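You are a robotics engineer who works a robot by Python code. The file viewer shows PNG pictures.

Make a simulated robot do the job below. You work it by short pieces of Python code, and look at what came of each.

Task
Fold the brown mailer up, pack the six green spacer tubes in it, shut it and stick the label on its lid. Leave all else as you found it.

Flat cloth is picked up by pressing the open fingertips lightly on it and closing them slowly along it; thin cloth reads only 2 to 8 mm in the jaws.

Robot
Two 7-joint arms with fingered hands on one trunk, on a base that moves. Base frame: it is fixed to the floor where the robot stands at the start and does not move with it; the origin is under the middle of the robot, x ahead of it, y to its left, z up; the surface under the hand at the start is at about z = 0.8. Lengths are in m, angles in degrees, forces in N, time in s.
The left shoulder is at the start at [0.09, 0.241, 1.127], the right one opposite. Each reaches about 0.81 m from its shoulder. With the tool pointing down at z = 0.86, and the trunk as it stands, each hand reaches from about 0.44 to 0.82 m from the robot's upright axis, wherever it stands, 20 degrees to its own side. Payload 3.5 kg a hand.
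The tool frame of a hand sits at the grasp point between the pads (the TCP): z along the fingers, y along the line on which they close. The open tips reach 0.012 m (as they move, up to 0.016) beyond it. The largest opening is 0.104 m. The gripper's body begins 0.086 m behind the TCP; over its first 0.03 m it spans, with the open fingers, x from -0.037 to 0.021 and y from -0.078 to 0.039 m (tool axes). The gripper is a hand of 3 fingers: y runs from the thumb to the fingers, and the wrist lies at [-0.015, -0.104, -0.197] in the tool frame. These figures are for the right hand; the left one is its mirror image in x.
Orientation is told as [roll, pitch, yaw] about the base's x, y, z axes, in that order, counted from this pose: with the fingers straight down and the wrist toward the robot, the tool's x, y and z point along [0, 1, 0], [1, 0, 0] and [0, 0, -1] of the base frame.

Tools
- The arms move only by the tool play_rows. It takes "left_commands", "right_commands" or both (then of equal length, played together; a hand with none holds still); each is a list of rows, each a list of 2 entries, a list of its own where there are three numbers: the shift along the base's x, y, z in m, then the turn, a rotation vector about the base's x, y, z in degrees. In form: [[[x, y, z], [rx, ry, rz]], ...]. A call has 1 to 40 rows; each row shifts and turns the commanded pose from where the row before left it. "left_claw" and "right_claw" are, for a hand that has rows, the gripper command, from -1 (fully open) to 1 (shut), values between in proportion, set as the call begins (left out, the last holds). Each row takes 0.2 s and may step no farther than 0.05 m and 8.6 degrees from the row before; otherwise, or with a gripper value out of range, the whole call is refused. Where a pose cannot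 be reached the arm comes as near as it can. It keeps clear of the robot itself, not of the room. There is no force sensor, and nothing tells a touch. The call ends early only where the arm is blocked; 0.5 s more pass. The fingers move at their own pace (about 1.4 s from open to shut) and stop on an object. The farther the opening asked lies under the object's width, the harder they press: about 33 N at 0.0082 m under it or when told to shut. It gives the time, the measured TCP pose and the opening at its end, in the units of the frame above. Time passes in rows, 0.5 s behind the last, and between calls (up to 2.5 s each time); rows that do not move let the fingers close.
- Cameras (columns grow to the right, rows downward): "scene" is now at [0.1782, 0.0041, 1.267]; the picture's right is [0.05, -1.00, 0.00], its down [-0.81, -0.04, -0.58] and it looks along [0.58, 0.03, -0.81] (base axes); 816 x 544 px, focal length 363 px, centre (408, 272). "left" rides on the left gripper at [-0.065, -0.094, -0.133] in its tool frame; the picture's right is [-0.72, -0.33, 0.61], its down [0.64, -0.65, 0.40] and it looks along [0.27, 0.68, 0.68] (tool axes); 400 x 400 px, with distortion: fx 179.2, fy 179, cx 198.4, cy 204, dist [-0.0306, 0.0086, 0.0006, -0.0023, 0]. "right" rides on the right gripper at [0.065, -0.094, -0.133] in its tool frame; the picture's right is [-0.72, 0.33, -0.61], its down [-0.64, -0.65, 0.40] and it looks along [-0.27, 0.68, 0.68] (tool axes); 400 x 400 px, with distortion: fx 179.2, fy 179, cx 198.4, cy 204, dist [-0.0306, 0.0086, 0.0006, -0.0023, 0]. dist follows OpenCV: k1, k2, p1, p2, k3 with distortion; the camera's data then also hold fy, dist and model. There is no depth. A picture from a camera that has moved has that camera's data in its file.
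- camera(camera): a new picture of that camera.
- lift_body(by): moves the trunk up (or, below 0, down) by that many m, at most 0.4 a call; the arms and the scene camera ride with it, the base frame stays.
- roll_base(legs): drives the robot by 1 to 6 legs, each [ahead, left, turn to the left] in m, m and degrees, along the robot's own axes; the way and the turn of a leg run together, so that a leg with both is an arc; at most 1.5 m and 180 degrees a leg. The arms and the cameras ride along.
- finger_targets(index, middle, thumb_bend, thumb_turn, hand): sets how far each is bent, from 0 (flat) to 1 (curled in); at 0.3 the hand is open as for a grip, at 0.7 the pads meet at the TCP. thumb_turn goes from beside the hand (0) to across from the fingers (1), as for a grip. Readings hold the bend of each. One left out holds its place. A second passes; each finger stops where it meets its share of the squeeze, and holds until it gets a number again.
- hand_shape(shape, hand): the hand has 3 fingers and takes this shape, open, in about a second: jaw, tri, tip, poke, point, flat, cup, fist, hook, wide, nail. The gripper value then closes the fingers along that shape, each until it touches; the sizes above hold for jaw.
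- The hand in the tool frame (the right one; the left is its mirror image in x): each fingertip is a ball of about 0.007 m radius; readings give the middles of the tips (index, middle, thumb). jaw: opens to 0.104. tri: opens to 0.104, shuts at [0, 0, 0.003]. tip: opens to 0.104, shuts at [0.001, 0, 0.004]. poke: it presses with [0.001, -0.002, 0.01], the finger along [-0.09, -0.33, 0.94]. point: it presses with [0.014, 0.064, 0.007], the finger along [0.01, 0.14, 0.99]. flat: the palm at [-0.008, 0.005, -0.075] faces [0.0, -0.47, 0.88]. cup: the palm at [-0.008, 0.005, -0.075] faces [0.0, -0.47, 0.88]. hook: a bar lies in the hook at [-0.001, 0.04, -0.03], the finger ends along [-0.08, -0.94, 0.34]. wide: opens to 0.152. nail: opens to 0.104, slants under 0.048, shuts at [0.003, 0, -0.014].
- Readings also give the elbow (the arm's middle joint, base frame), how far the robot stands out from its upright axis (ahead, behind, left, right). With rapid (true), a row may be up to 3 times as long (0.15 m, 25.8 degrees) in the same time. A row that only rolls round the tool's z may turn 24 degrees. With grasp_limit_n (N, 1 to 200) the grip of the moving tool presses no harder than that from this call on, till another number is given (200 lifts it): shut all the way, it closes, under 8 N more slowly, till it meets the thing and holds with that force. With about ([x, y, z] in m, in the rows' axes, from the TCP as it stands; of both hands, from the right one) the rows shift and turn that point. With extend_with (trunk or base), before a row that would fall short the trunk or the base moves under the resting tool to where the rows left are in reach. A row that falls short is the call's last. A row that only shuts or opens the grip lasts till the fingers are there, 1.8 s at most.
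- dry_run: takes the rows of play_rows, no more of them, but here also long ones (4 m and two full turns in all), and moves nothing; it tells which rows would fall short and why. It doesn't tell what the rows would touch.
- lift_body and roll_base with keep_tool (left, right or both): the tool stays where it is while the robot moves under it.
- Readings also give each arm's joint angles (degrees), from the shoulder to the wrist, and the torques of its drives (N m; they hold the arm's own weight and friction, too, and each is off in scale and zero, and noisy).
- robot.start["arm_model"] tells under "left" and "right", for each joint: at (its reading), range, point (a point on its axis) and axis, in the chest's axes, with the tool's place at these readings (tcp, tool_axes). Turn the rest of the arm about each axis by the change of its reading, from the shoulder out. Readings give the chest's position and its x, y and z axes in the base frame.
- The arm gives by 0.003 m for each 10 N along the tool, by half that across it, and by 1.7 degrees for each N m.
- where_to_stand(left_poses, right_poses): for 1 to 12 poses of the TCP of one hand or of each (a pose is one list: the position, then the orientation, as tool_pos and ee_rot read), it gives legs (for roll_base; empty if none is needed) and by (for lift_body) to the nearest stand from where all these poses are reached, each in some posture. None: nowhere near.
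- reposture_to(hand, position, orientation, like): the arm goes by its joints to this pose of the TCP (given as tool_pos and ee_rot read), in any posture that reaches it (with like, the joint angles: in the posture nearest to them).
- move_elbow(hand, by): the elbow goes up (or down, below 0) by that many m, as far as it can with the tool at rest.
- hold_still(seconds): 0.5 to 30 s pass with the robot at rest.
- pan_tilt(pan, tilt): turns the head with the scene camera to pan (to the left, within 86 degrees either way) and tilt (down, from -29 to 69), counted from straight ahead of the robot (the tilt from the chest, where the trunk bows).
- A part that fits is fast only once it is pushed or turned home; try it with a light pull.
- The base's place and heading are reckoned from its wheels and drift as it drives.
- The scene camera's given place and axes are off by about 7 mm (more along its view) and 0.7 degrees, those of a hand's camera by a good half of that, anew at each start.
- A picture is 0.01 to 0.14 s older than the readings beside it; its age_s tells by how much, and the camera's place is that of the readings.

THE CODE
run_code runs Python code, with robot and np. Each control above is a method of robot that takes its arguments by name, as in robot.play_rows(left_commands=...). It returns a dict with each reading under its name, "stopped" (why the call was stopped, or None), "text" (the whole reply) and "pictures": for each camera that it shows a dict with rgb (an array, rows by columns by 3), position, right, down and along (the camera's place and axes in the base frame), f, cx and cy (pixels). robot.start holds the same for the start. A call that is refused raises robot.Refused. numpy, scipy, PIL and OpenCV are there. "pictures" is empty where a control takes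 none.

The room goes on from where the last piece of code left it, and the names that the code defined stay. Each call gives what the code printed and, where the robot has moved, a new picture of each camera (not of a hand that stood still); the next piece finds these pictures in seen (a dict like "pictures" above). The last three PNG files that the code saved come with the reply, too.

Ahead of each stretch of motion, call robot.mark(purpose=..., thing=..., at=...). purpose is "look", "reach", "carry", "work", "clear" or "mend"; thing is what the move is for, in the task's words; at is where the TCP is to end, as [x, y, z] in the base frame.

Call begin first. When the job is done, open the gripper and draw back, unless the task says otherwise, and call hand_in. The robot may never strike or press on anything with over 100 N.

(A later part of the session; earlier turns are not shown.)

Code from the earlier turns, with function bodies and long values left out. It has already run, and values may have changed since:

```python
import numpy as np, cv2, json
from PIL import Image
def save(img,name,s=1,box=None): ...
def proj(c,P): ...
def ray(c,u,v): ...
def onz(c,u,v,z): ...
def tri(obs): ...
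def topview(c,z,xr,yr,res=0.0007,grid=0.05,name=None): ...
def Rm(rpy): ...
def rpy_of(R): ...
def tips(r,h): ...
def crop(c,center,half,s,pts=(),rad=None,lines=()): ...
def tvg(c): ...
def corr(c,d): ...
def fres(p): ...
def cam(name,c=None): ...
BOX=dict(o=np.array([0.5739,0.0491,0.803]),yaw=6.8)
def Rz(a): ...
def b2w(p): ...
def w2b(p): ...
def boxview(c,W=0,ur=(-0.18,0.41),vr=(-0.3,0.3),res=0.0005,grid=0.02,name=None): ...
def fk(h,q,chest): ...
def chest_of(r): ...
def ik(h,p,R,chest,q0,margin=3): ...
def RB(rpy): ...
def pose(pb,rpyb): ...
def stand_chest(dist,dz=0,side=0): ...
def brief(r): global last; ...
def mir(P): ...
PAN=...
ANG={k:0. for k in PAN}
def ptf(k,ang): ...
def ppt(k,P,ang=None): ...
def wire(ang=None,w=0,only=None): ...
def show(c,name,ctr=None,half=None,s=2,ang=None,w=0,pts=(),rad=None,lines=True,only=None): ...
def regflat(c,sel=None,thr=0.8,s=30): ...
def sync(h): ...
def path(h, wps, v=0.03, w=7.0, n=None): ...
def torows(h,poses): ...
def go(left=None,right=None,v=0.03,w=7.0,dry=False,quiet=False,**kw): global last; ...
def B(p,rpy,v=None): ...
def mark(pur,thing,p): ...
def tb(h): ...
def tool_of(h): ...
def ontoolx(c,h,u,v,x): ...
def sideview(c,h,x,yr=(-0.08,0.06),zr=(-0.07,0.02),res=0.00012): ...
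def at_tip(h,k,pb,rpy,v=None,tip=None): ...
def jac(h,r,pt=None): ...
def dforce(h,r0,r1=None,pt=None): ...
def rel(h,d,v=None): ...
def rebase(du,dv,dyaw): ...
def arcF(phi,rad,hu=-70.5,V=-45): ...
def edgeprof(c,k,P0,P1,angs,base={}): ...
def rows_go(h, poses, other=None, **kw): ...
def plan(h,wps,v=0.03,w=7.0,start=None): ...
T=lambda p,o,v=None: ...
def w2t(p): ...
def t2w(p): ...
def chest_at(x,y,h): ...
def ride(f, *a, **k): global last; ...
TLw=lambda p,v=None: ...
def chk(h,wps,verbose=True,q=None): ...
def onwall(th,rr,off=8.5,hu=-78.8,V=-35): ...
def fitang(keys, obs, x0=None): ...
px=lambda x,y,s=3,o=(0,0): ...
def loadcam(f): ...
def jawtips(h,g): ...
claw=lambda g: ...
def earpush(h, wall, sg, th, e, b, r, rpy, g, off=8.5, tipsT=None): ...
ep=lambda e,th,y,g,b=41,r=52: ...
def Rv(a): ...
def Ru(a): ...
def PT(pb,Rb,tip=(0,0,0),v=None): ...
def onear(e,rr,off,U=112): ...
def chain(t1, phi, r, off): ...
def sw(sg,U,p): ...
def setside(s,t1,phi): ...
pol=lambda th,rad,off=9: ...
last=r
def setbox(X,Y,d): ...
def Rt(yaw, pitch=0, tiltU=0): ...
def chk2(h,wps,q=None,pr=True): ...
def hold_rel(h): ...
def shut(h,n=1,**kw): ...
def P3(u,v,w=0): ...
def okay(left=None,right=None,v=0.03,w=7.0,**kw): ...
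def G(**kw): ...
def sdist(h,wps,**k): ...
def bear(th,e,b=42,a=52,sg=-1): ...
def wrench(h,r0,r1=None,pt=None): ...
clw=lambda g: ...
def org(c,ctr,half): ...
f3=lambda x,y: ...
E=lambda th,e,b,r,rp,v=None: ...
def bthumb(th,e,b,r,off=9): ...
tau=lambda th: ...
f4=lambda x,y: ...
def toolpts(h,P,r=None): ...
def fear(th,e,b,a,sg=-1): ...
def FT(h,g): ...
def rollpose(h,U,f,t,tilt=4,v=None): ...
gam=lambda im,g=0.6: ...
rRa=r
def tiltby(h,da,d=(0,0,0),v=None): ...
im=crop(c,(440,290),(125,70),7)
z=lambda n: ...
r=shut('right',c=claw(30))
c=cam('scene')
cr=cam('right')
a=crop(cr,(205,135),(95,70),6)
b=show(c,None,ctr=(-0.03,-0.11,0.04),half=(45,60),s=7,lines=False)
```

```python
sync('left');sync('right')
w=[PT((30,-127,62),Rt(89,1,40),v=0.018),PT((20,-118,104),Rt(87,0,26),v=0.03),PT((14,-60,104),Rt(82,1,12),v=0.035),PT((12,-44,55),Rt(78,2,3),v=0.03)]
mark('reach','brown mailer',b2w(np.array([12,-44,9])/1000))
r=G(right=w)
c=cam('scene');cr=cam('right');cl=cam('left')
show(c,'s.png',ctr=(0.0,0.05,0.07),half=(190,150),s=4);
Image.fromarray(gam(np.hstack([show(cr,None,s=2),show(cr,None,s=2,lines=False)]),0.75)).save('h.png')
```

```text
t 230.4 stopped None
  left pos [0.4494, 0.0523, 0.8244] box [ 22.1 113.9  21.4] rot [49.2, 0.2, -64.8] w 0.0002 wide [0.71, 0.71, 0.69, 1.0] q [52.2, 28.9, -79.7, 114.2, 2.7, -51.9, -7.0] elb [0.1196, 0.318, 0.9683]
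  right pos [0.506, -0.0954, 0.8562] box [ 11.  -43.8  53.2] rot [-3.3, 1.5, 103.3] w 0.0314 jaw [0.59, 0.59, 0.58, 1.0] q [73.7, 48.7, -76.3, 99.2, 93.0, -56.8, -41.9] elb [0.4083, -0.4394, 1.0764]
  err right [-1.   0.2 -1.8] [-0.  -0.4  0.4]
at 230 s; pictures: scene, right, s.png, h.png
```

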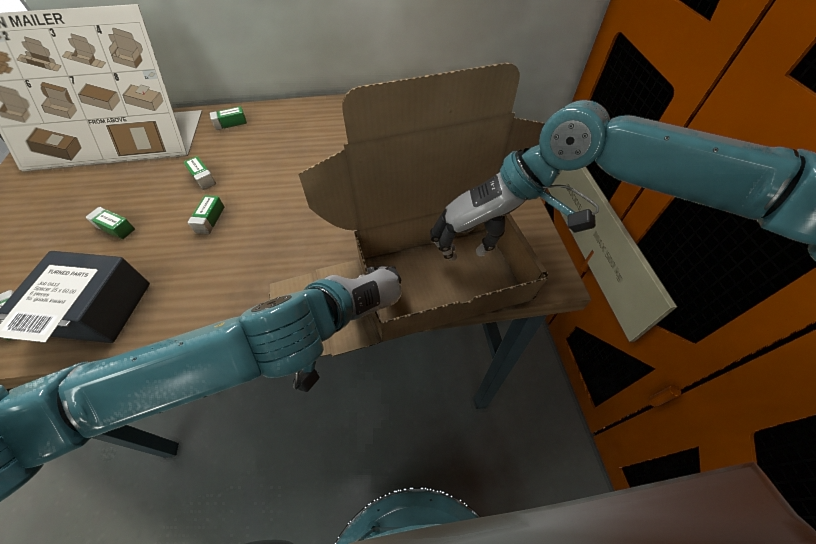

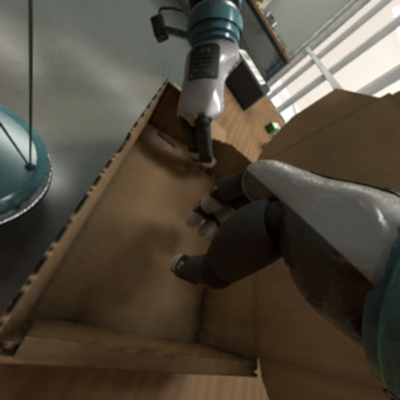

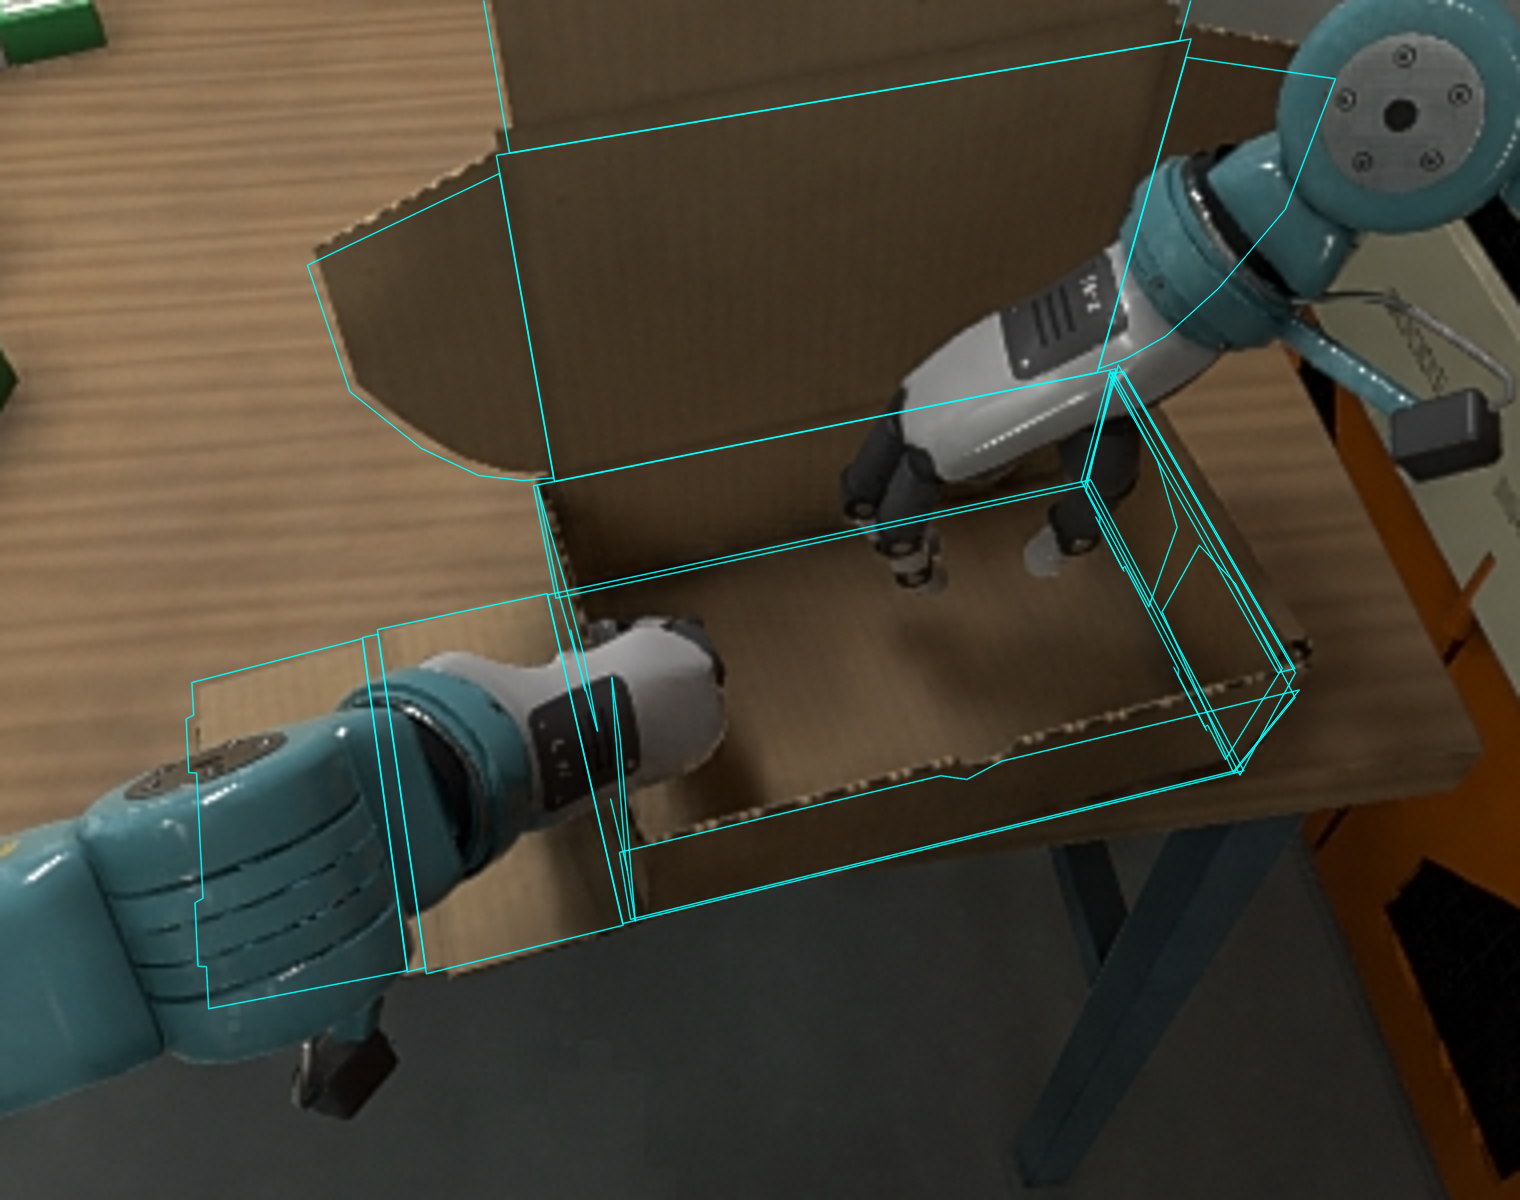

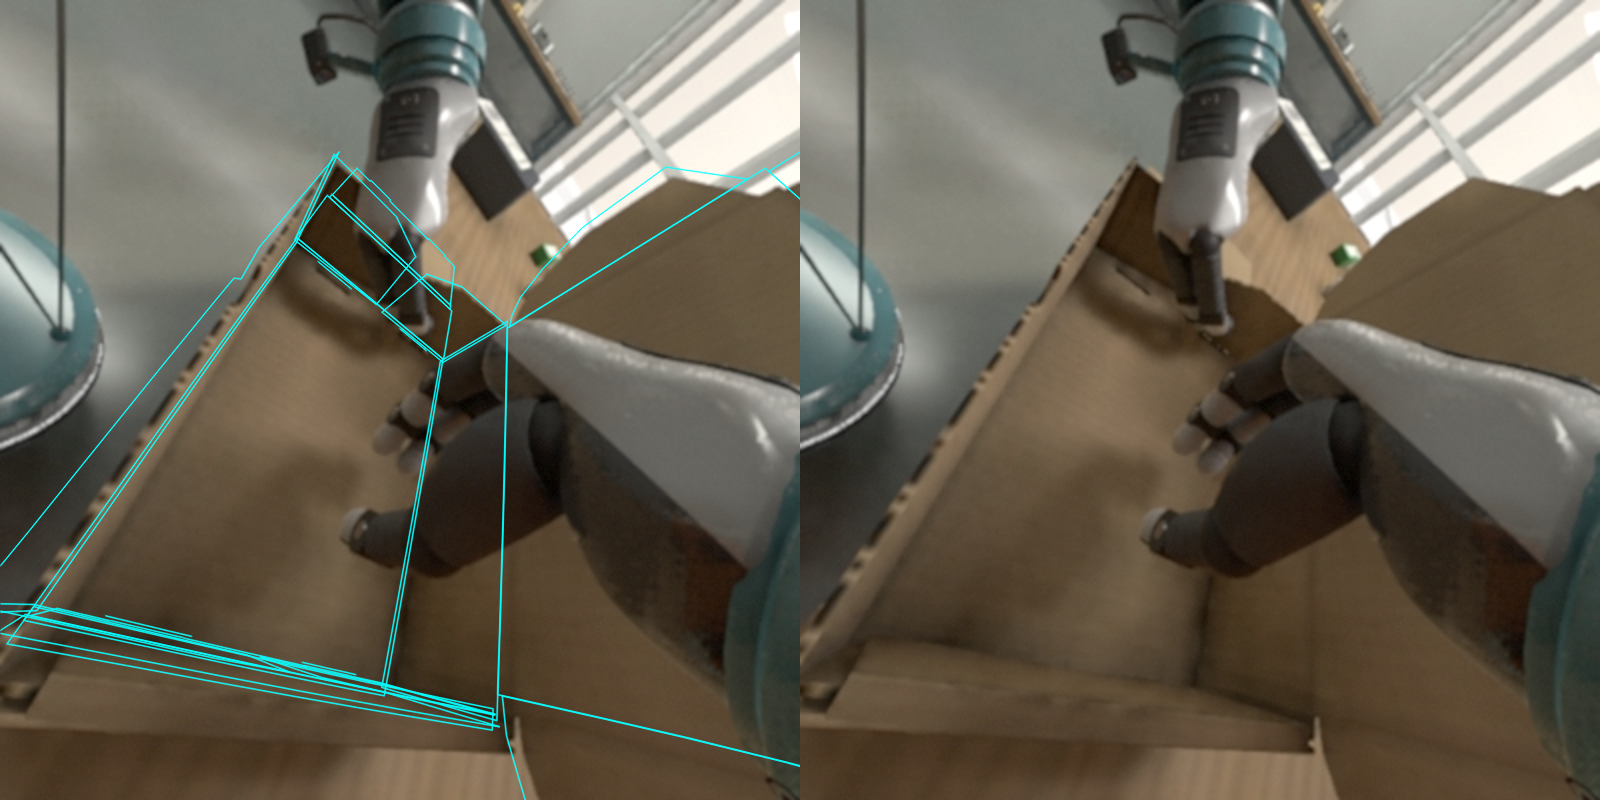

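```python
o=org(c,(0.0,0.05,0.07),(190,150));f4=lambda x,y: px(x,y,4,o)
obs=[(c,'oL',(-79.5,198.6,0),f4(450,975)),(c,'F',(-151.7,122.3,-1.5),f4(652,840)),(c,'F',(-151.7,-122.3,-1.5),f4(1298,672)),(c,'oR',(-79.5,-198.6,-3),f4(1310,648)),
(c,'dL',(277,178,0),f4(316,250)),(c,'B',(151.7,122.3,-1.5),f4(548,478)),(cr,'base',(-42,119.3,0),px(333,279,2)),(cr,'F',(-151.7,122.3,0),px(334,160,2)),(cr,'oR',(79.5,-198.6,-3),px(512,752,2)),(cr,'dL',(277,178,0),px(674,178,2))]
d,res=fitang(['du','dv','dyaw','F','B','lid'],obs,[4,-7,1,84,88,2]);print(d,res)
rebase(d['du'],d['dv'],d['dyaw']);ANG.update(F=d['F'],B=d['B'],lid=d['lid'],eFL=85,eBL=97);print(BOX,w2t(BOX['o']),w2t(b2w([-0.0725,0.276,0])))
for uv in [(70,641),(200,661),(394,686)]: print((w2b(onz(cr,px(*uv,2),0.803) if False else cr['position']+ray(cr,*px(*uv,2))*((0.803-cr['position'][2])/ray(cr,*px(*uv,2))[2]))*1000).round(1))
show(c,'s.png',ctr=(0.0,0.05,0.07),half=(190,150),s=4);
Image.fromarray(gam(np.hstack([show(cr,None,s=2),show(cl,None,s=2)]),0.75)).save('h.png')
```

```text
{'du': np.float64(4.3), 'dv': np.float64(-6.3), 'dyaw': np.float64(1.7), 'F': np.float64(84.0), 'B': np.float64(89.5), 'lid': np.float64(-2.0)} [ 0.2 -0.9 -1.6  1.2  3.3 -1.4  1.  -0.3  0.3 -0.7 -1.5  0.4 -0.3  1.1
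  1.3 -0.4 -0.5 -0.6 -1.2  0. ]
{'o': array([ 0.48407839, -0.06418975,  0.803     ]), 'yaw': np.float64(26.68)} [0.07373226 0.227364   0.003     ] [-0.03730034  0.49024042  0.003     ]
[ -71.2 -120.1    0. ]
[ -26.5 -119.6    0. ]
[  77.  -116.8    0. ]
at 230 s; pictures: s.png, h.png
```

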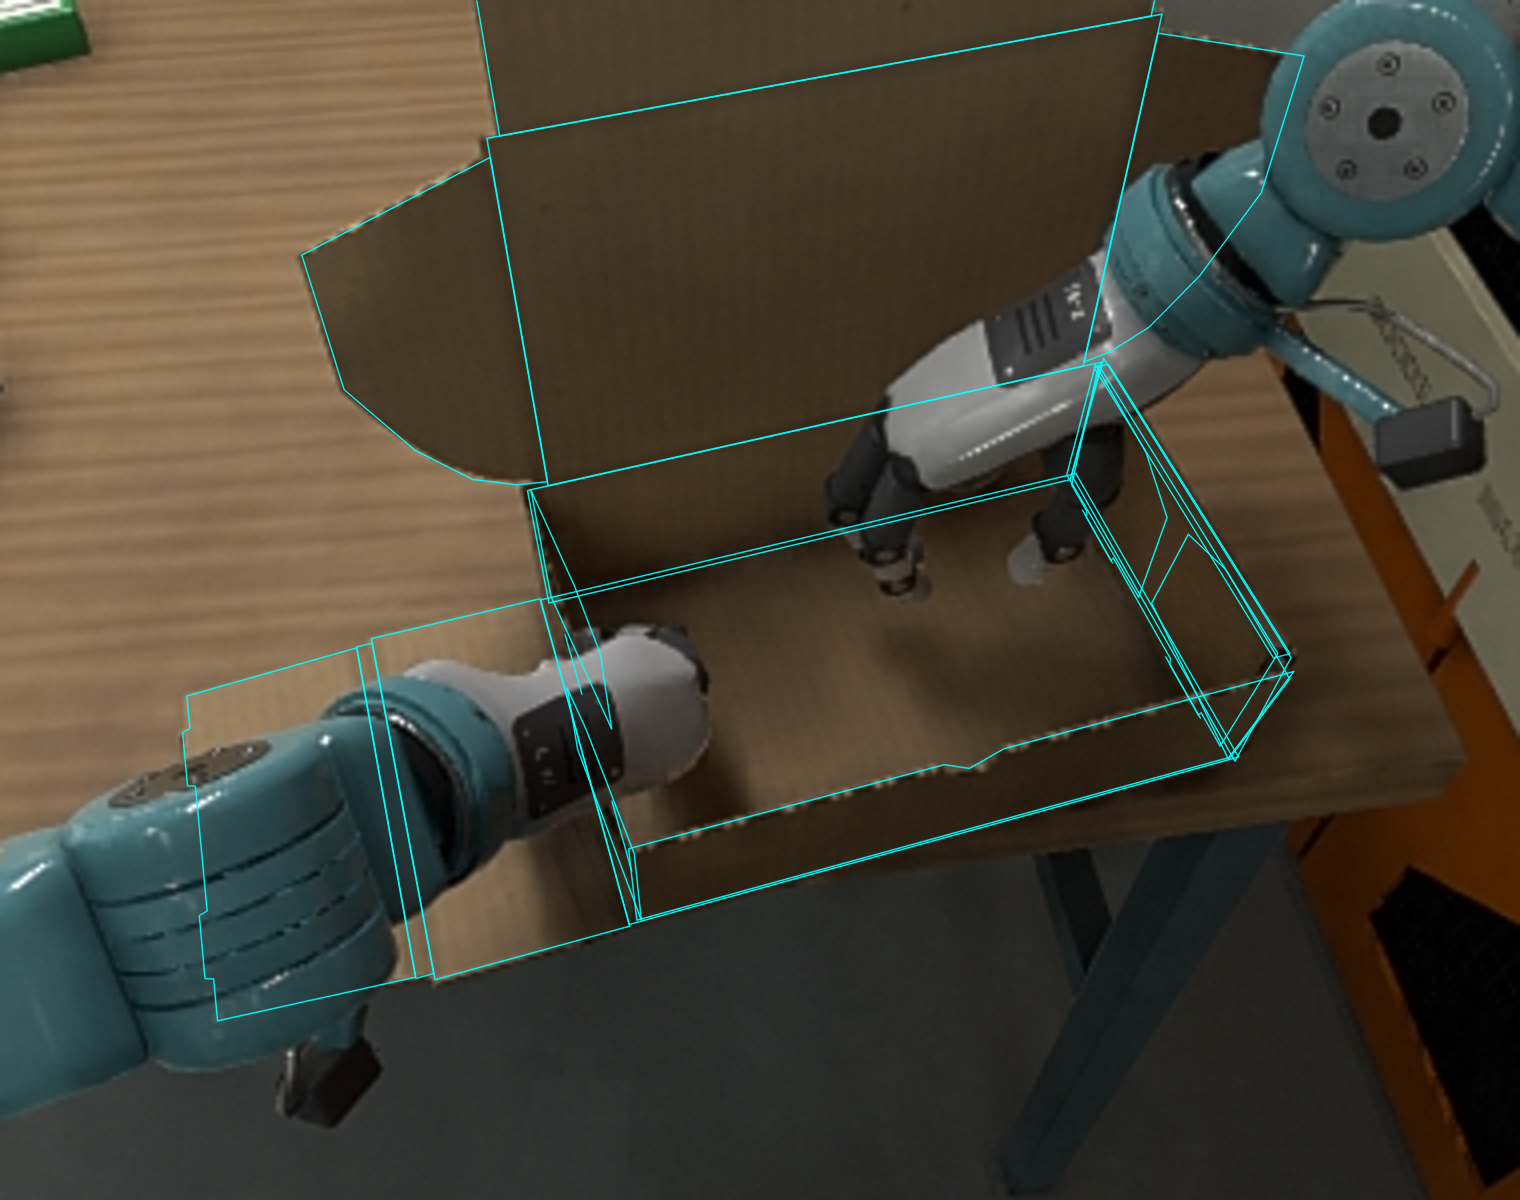

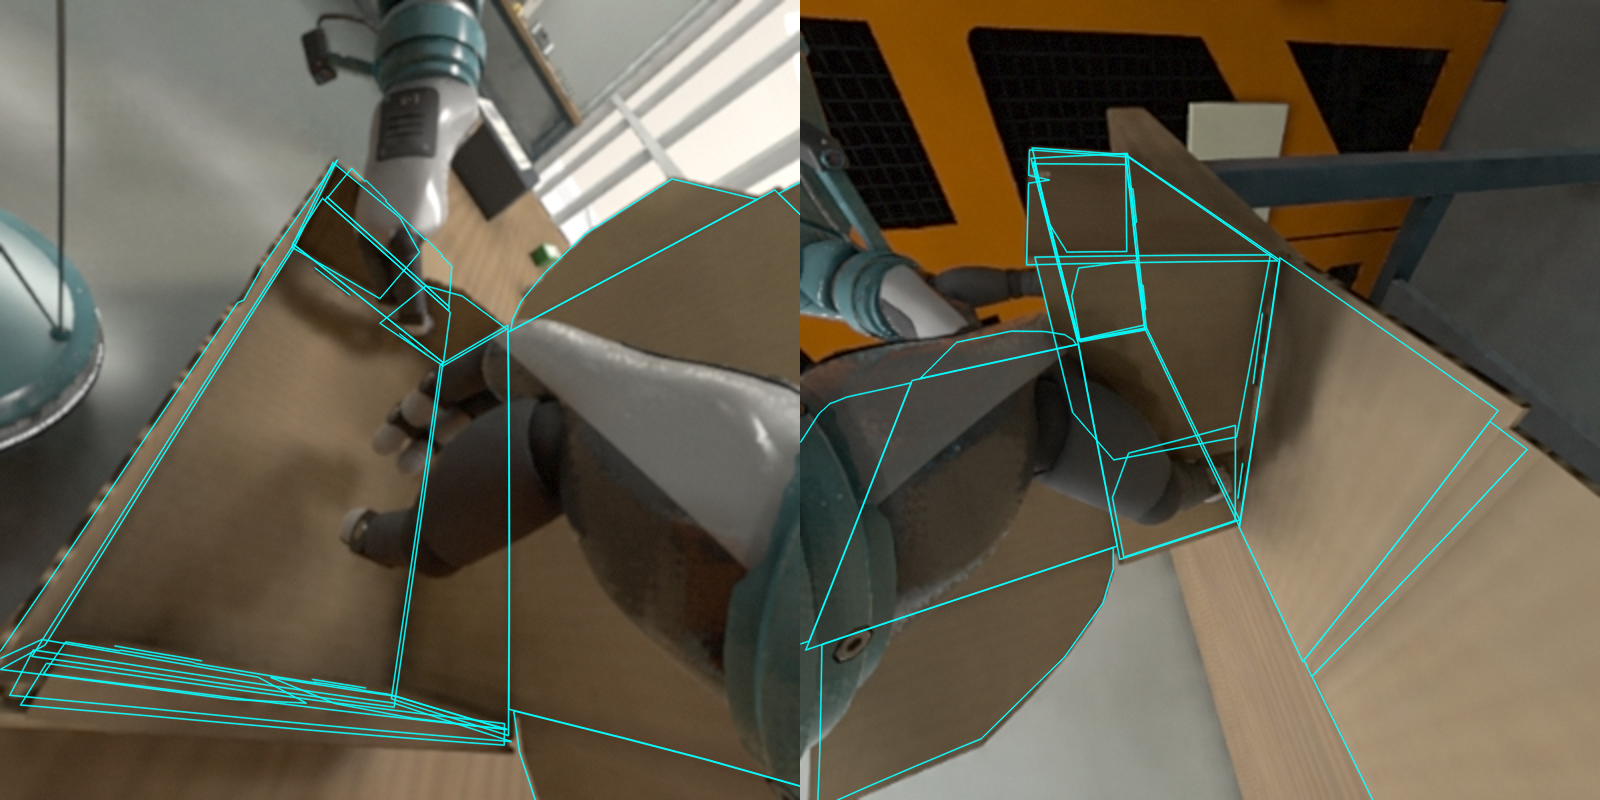

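```python
import inspect
cs=cam('scene');cl=cam('left');cr=cam('right')
show(cs,'s.png',None,None,2,lines=False)
show(cs,'s2.png',[0,0.05,0.03],(200,130),4,lines=True)
a=show(cl,None,None,None,2,lines=False);b=show(cr,None,None,None,2,lines=False)
Image.fromarray(np.hstack([a,b])).save('h.png')
print(last['text'][:2500])
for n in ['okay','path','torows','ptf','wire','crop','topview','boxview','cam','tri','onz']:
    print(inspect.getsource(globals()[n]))
print(PAN)
```

```text
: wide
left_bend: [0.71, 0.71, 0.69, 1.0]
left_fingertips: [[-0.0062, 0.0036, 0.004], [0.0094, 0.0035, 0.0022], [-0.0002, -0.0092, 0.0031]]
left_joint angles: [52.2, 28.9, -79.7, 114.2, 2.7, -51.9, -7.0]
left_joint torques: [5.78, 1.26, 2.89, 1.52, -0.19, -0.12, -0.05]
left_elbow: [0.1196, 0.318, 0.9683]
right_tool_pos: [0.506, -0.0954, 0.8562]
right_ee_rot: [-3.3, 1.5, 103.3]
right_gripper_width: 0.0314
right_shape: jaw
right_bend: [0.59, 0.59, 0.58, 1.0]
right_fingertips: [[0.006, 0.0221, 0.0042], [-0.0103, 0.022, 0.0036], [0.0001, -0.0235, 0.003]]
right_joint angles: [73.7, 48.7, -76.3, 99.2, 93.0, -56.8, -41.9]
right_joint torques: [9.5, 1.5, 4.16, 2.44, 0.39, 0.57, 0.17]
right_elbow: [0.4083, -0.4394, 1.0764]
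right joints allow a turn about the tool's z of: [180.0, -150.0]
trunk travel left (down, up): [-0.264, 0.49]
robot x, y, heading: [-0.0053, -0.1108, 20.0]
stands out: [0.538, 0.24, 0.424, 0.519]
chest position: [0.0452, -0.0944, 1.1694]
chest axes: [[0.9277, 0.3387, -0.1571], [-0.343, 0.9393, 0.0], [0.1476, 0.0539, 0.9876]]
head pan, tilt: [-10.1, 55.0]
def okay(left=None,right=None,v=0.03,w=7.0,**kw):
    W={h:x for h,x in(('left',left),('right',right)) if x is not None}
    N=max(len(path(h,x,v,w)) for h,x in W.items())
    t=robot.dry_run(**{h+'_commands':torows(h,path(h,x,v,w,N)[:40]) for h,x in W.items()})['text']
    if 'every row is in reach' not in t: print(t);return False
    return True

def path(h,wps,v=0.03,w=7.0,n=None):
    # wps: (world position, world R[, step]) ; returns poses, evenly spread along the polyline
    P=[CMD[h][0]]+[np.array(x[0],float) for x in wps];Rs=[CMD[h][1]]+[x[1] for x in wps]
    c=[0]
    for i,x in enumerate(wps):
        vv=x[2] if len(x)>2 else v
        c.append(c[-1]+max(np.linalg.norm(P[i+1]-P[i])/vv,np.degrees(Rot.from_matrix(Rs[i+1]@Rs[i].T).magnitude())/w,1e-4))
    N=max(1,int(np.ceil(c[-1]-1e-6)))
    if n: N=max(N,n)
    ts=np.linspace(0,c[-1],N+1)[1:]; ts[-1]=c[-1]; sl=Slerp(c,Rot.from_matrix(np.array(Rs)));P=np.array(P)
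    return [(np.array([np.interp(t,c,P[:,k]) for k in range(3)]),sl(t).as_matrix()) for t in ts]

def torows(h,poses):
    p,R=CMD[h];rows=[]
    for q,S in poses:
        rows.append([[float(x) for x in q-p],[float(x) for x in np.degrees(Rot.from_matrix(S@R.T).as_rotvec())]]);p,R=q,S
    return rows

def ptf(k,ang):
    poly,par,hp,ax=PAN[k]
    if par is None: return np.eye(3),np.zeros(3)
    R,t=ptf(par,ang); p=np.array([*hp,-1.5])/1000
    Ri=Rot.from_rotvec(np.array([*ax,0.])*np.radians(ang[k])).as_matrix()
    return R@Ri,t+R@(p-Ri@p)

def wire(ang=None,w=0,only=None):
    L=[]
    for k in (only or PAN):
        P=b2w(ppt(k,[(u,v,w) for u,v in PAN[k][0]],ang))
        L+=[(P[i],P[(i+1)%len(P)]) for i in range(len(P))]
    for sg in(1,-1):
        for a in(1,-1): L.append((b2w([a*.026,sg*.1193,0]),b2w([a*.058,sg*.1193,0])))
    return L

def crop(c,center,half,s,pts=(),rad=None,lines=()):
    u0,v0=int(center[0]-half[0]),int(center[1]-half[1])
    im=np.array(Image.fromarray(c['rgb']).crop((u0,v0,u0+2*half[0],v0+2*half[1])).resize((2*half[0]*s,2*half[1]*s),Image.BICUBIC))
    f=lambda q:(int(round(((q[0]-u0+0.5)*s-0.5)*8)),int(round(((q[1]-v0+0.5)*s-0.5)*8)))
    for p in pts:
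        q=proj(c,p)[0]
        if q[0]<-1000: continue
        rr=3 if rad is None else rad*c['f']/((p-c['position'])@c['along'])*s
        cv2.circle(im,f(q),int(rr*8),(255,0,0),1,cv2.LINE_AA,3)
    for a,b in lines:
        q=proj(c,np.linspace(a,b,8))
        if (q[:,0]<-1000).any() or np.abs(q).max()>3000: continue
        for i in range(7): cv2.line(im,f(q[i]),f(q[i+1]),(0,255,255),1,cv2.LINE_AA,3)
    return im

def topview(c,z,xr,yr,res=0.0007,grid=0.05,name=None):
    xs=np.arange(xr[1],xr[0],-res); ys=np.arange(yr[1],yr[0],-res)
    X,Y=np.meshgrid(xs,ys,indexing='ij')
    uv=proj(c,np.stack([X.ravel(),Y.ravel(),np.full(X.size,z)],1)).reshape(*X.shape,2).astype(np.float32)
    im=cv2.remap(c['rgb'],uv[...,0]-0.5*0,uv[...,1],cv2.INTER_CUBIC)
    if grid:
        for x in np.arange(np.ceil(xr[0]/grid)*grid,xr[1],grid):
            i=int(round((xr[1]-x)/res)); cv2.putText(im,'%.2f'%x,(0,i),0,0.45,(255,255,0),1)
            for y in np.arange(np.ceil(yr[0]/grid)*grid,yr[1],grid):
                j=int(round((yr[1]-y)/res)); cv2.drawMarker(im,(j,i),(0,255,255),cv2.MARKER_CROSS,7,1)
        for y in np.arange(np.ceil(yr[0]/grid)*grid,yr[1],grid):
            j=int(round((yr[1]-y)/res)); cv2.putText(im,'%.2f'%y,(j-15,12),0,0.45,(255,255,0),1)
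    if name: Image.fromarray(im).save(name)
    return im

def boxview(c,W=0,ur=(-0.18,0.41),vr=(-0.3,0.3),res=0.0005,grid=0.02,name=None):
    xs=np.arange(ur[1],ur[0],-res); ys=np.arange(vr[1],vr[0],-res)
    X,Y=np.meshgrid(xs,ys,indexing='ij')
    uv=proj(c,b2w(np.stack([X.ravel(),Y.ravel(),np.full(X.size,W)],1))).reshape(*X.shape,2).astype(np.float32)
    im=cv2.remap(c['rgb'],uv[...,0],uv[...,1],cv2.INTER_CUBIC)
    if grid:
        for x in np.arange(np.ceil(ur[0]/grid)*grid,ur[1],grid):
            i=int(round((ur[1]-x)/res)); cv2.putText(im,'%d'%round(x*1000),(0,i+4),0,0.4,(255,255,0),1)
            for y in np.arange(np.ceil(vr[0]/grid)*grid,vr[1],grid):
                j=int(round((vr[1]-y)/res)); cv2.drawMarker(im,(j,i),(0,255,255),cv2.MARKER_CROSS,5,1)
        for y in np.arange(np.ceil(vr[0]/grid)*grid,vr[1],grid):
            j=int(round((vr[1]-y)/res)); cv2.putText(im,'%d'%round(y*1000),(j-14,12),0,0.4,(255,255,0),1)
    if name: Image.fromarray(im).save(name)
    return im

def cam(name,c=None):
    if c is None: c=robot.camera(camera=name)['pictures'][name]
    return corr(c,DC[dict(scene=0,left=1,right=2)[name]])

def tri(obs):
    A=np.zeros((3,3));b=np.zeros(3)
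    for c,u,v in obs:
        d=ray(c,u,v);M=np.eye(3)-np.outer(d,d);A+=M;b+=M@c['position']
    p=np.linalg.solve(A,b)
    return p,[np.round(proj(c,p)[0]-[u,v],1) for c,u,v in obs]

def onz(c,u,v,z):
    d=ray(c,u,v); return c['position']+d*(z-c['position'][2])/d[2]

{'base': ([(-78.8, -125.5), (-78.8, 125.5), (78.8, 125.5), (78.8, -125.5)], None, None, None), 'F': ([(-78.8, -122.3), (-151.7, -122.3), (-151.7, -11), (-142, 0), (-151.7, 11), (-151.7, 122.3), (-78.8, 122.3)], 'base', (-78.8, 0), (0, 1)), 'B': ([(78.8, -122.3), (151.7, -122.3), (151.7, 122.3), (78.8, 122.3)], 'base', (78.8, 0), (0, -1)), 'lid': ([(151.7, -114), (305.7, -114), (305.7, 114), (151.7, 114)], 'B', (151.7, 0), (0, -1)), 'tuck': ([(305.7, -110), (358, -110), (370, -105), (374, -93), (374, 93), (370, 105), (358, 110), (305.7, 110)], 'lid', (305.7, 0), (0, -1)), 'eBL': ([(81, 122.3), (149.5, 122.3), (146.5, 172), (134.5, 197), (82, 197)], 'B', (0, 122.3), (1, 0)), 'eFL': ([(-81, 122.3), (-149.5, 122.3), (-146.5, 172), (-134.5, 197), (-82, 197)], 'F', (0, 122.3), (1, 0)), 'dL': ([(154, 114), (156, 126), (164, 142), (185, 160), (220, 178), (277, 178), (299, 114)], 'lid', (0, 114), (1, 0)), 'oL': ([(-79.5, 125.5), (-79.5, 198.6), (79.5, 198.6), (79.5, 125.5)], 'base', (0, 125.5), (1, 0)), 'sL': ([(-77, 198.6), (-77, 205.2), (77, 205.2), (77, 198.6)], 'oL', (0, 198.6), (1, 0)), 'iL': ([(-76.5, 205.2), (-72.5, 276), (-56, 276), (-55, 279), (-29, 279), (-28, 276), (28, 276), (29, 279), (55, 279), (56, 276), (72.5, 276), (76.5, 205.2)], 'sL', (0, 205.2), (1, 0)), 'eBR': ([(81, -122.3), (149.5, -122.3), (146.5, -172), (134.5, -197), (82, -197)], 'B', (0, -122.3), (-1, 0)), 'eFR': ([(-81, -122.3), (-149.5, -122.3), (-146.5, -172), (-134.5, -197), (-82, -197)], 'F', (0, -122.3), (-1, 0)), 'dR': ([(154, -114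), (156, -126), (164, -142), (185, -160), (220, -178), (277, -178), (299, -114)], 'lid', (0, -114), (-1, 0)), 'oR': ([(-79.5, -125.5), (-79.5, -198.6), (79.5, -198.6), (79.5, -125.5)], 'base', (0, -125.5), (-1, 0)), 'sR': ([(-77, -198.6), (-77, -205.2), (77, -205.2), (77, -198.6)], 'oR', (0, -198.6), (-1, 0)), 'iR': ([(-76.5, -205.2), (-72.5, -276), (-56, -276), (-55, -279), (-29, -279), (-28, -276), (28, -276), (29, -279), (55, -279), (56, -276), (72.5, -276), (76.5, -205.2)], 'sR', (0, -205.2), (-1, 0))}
at 230 s; pictures: s.png, s2.png, h.png
```

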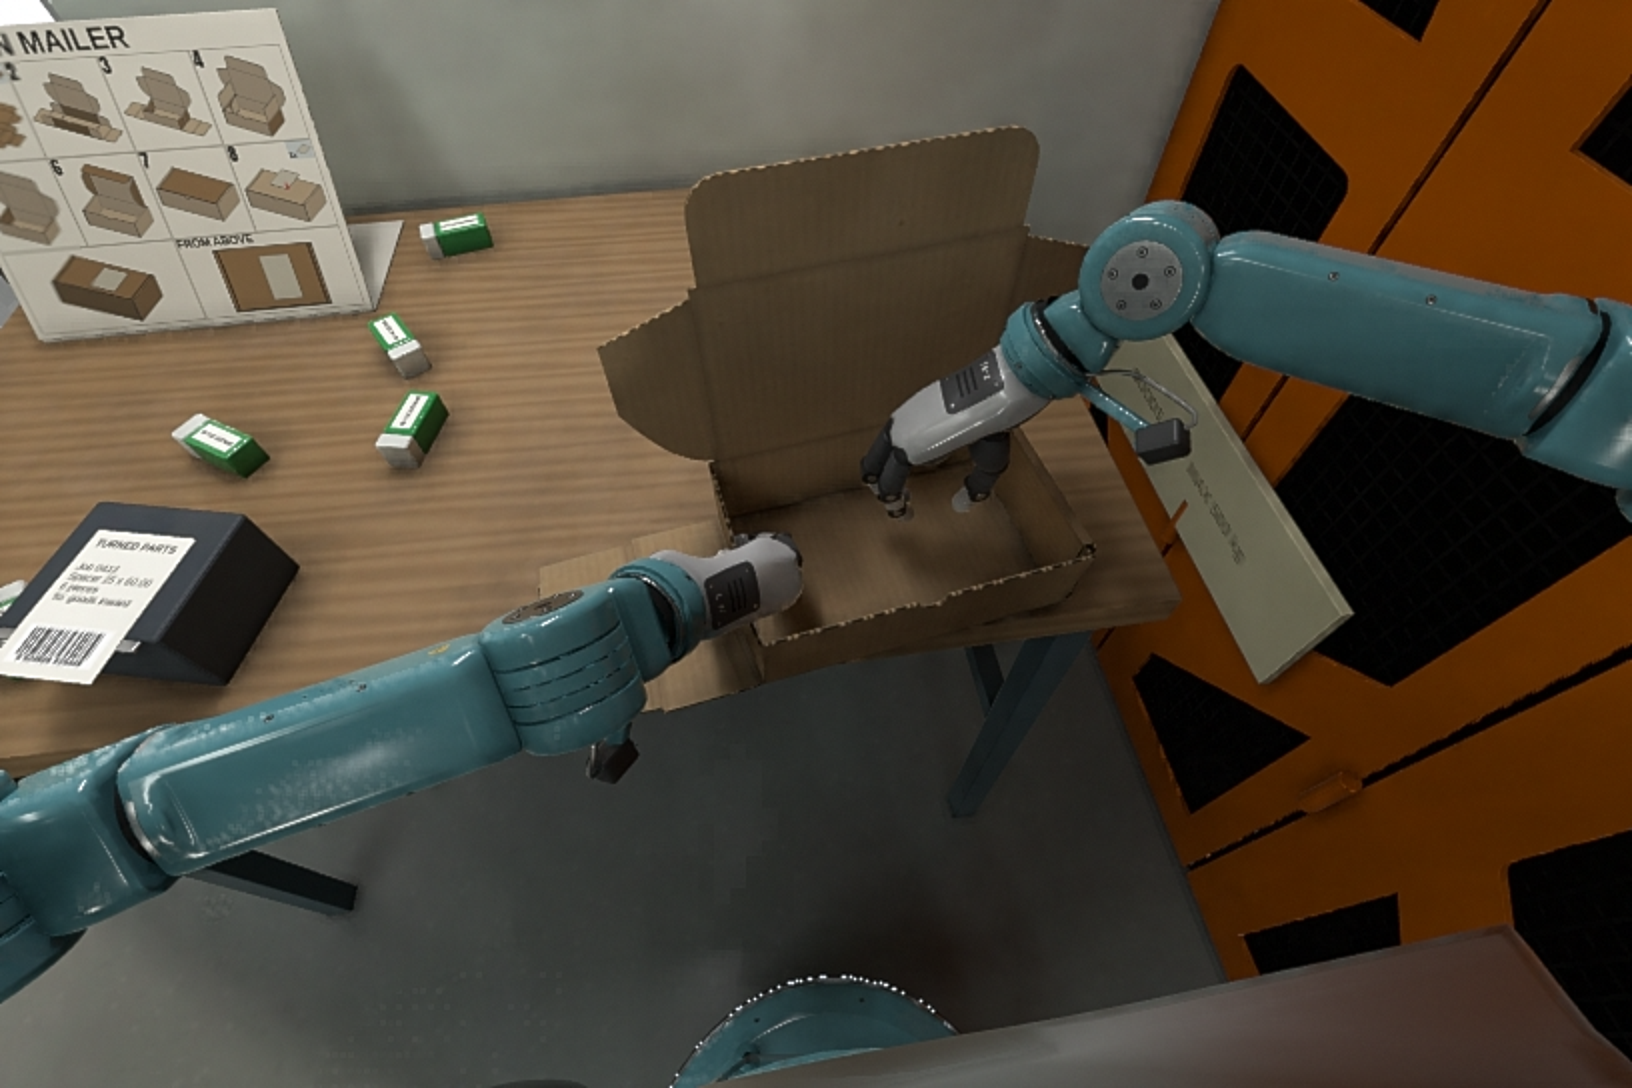

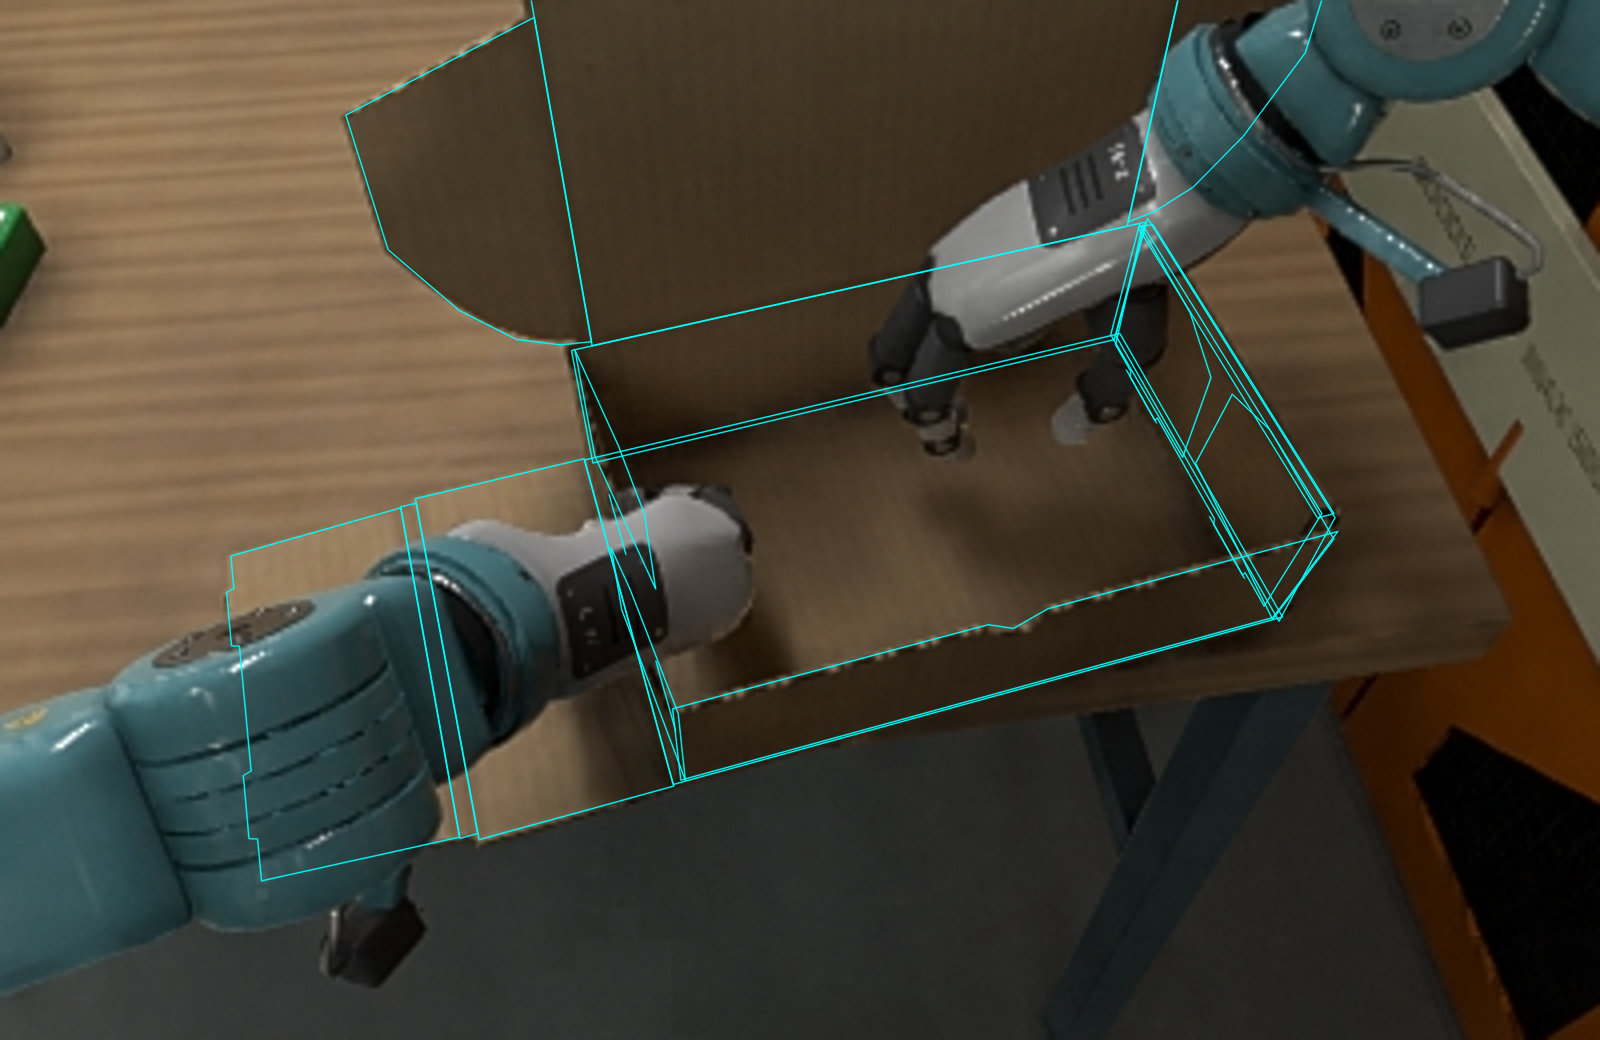

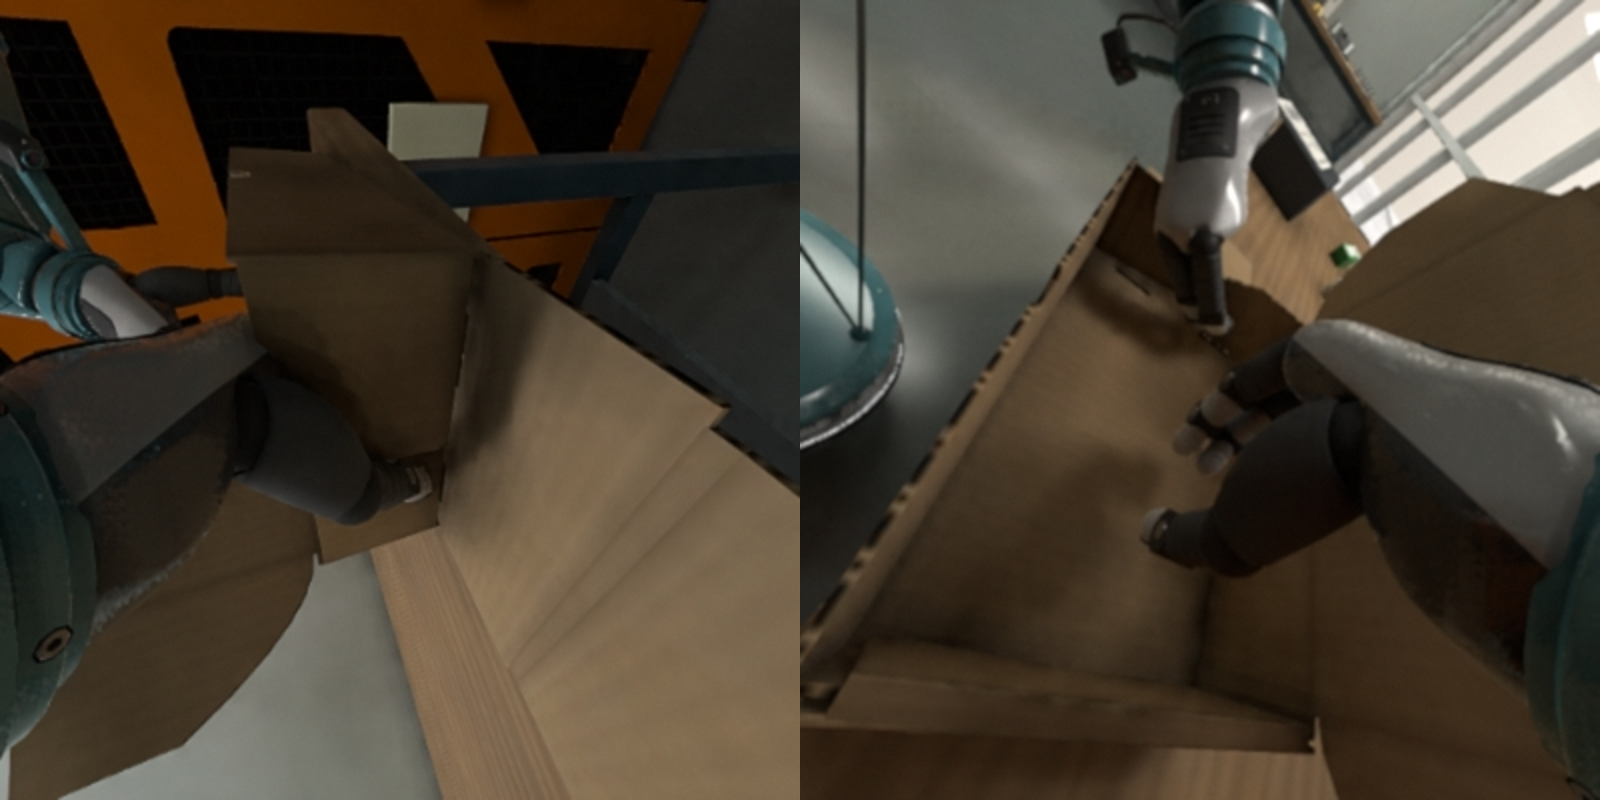

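```python
r0=last
w=[PT((10,-38,8),Rt(78,2,2),v=0.009),PT((10,-38,-3),Rt(78,2,2),v=0.006)]
mark('reach','brown mailer (hold its base down)',w[-1][0])
G(right=w,right_claw=-1)
print(tb('right'),wrench('right',r0))
# plan the left hand's way
h='left';ft=FT(h,60)
for yaw,pit,tl in[(-70,-48,5),(-75,-48,8),(-80,-45,8),(-65,-48,0)]:
    x=PT((-60,283,-12),Rt(yaw,pit,tl),ft)
    T=x[0]+jawtips(h,60)@x[1].T
    print(yaw,pit,tl,[ (w2t(p)*1000).round() for p in T],(w2b(T)*1000).round(), 'wrist',w2t(x[0]+x[1]@[0.015,-0.104,-0.197]).round(3),sdist(h,[x])[-1]);chk2(h,[x])
```

```text
t 232.5 stopped None
  left pos [0.4492, 0.0526, 0.8244] box [ 21.3 120.   21.4] rot [49.3, 0.2, -64.7] w 0.0002 wide [0.71, 0.71, 0.69, 1.0] q [52.2, 28.9, -79.7, 113.9, 2.7, -51.7, -7.1] elb [0.1221, 0.3177, 0.9685]
  right pos [0.5103, -0.0904, 0.8121] box [ 11.7 -35.2   9.1] rot [-3.0, -1.2, 104.9] w 0.0949 jaw [0.3, 0.32, 0.35, 0.97] q [67.8, 45.9, -75.5, 91.8, 95.7, -53.2, -52.1] elb [0.4021, -0.432, 1.0556]
  err right [ 1.7  2.8 12.1] [ 3.  -0.3  0.3]
[[ 18.5  23.9   6.9]
 [ 32.8  19.5   7.9]
 [  0.3 -93.7   7.1]] (array([  6.6,   2.8, -20.1]), array([-2.13,  0.9 ,  0.17]))
-70 -48 5 [array([-33., 495., -10.]), array([-18., 503.,  -8.]), array([-47., 543., -65.])] [[-68. 280. -13.]
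 [-52. 286. -11.]
 [-75. 329. -68.]] wrist [-0.132  0.719  0.014] 0.433
    l [-70. 308. -38.] [ 30.  63. -77.  95.  22.  43.  14.] 0.0 elb [-0.28  0.84  0.22]
-75 -48 8 [array([-34., 496., -10.]), array([-18., 502.,  -8.]), array([-40., 545., -65.])] [[-68. 281. -13.]
 [-52. 285. -11.]
 [-68. 331. -68.]] wrist [-0.114  0.727  0.013] 0.446
    l [-66. 309. -38.] [ 36.  62. -81.  92.  17.  47.  17.] 0.0 elb [-0.27  0.83  0.22]
-80 -45 8 [array([-34., 496., -10.]), array([-18., 502.,  -8.]), array([-38., 550., -62.])] [[-68. 282. -13.]
 [-52. 284. -11.]
 [-64. 335. -65.]] wrist [-0.095  0.732  0.029] 0.445
    l [-64. 311. -36.] [ 43.  63. -87.  92.  12.  46.  23.] 0.0 elb [-0.26  0.84  0.23]
-65 -48 0 [array([-33., 494.,  -9.]), array([-19., 504.,  -9.]), array([-56., 540., -63.])] [[-68. 279. -12.]
 [-52. 287. -12.]
 [-84. 327. -66.]] wrist [-0.149  0.71   0.021] 0.417
    l [-74. 307. -37.] [ 25.  64. -73. 100.  28.  37.  12.] 0.0 elb [-0.3   0.84  0.22]
at 233 s; pictures: scene, right
```

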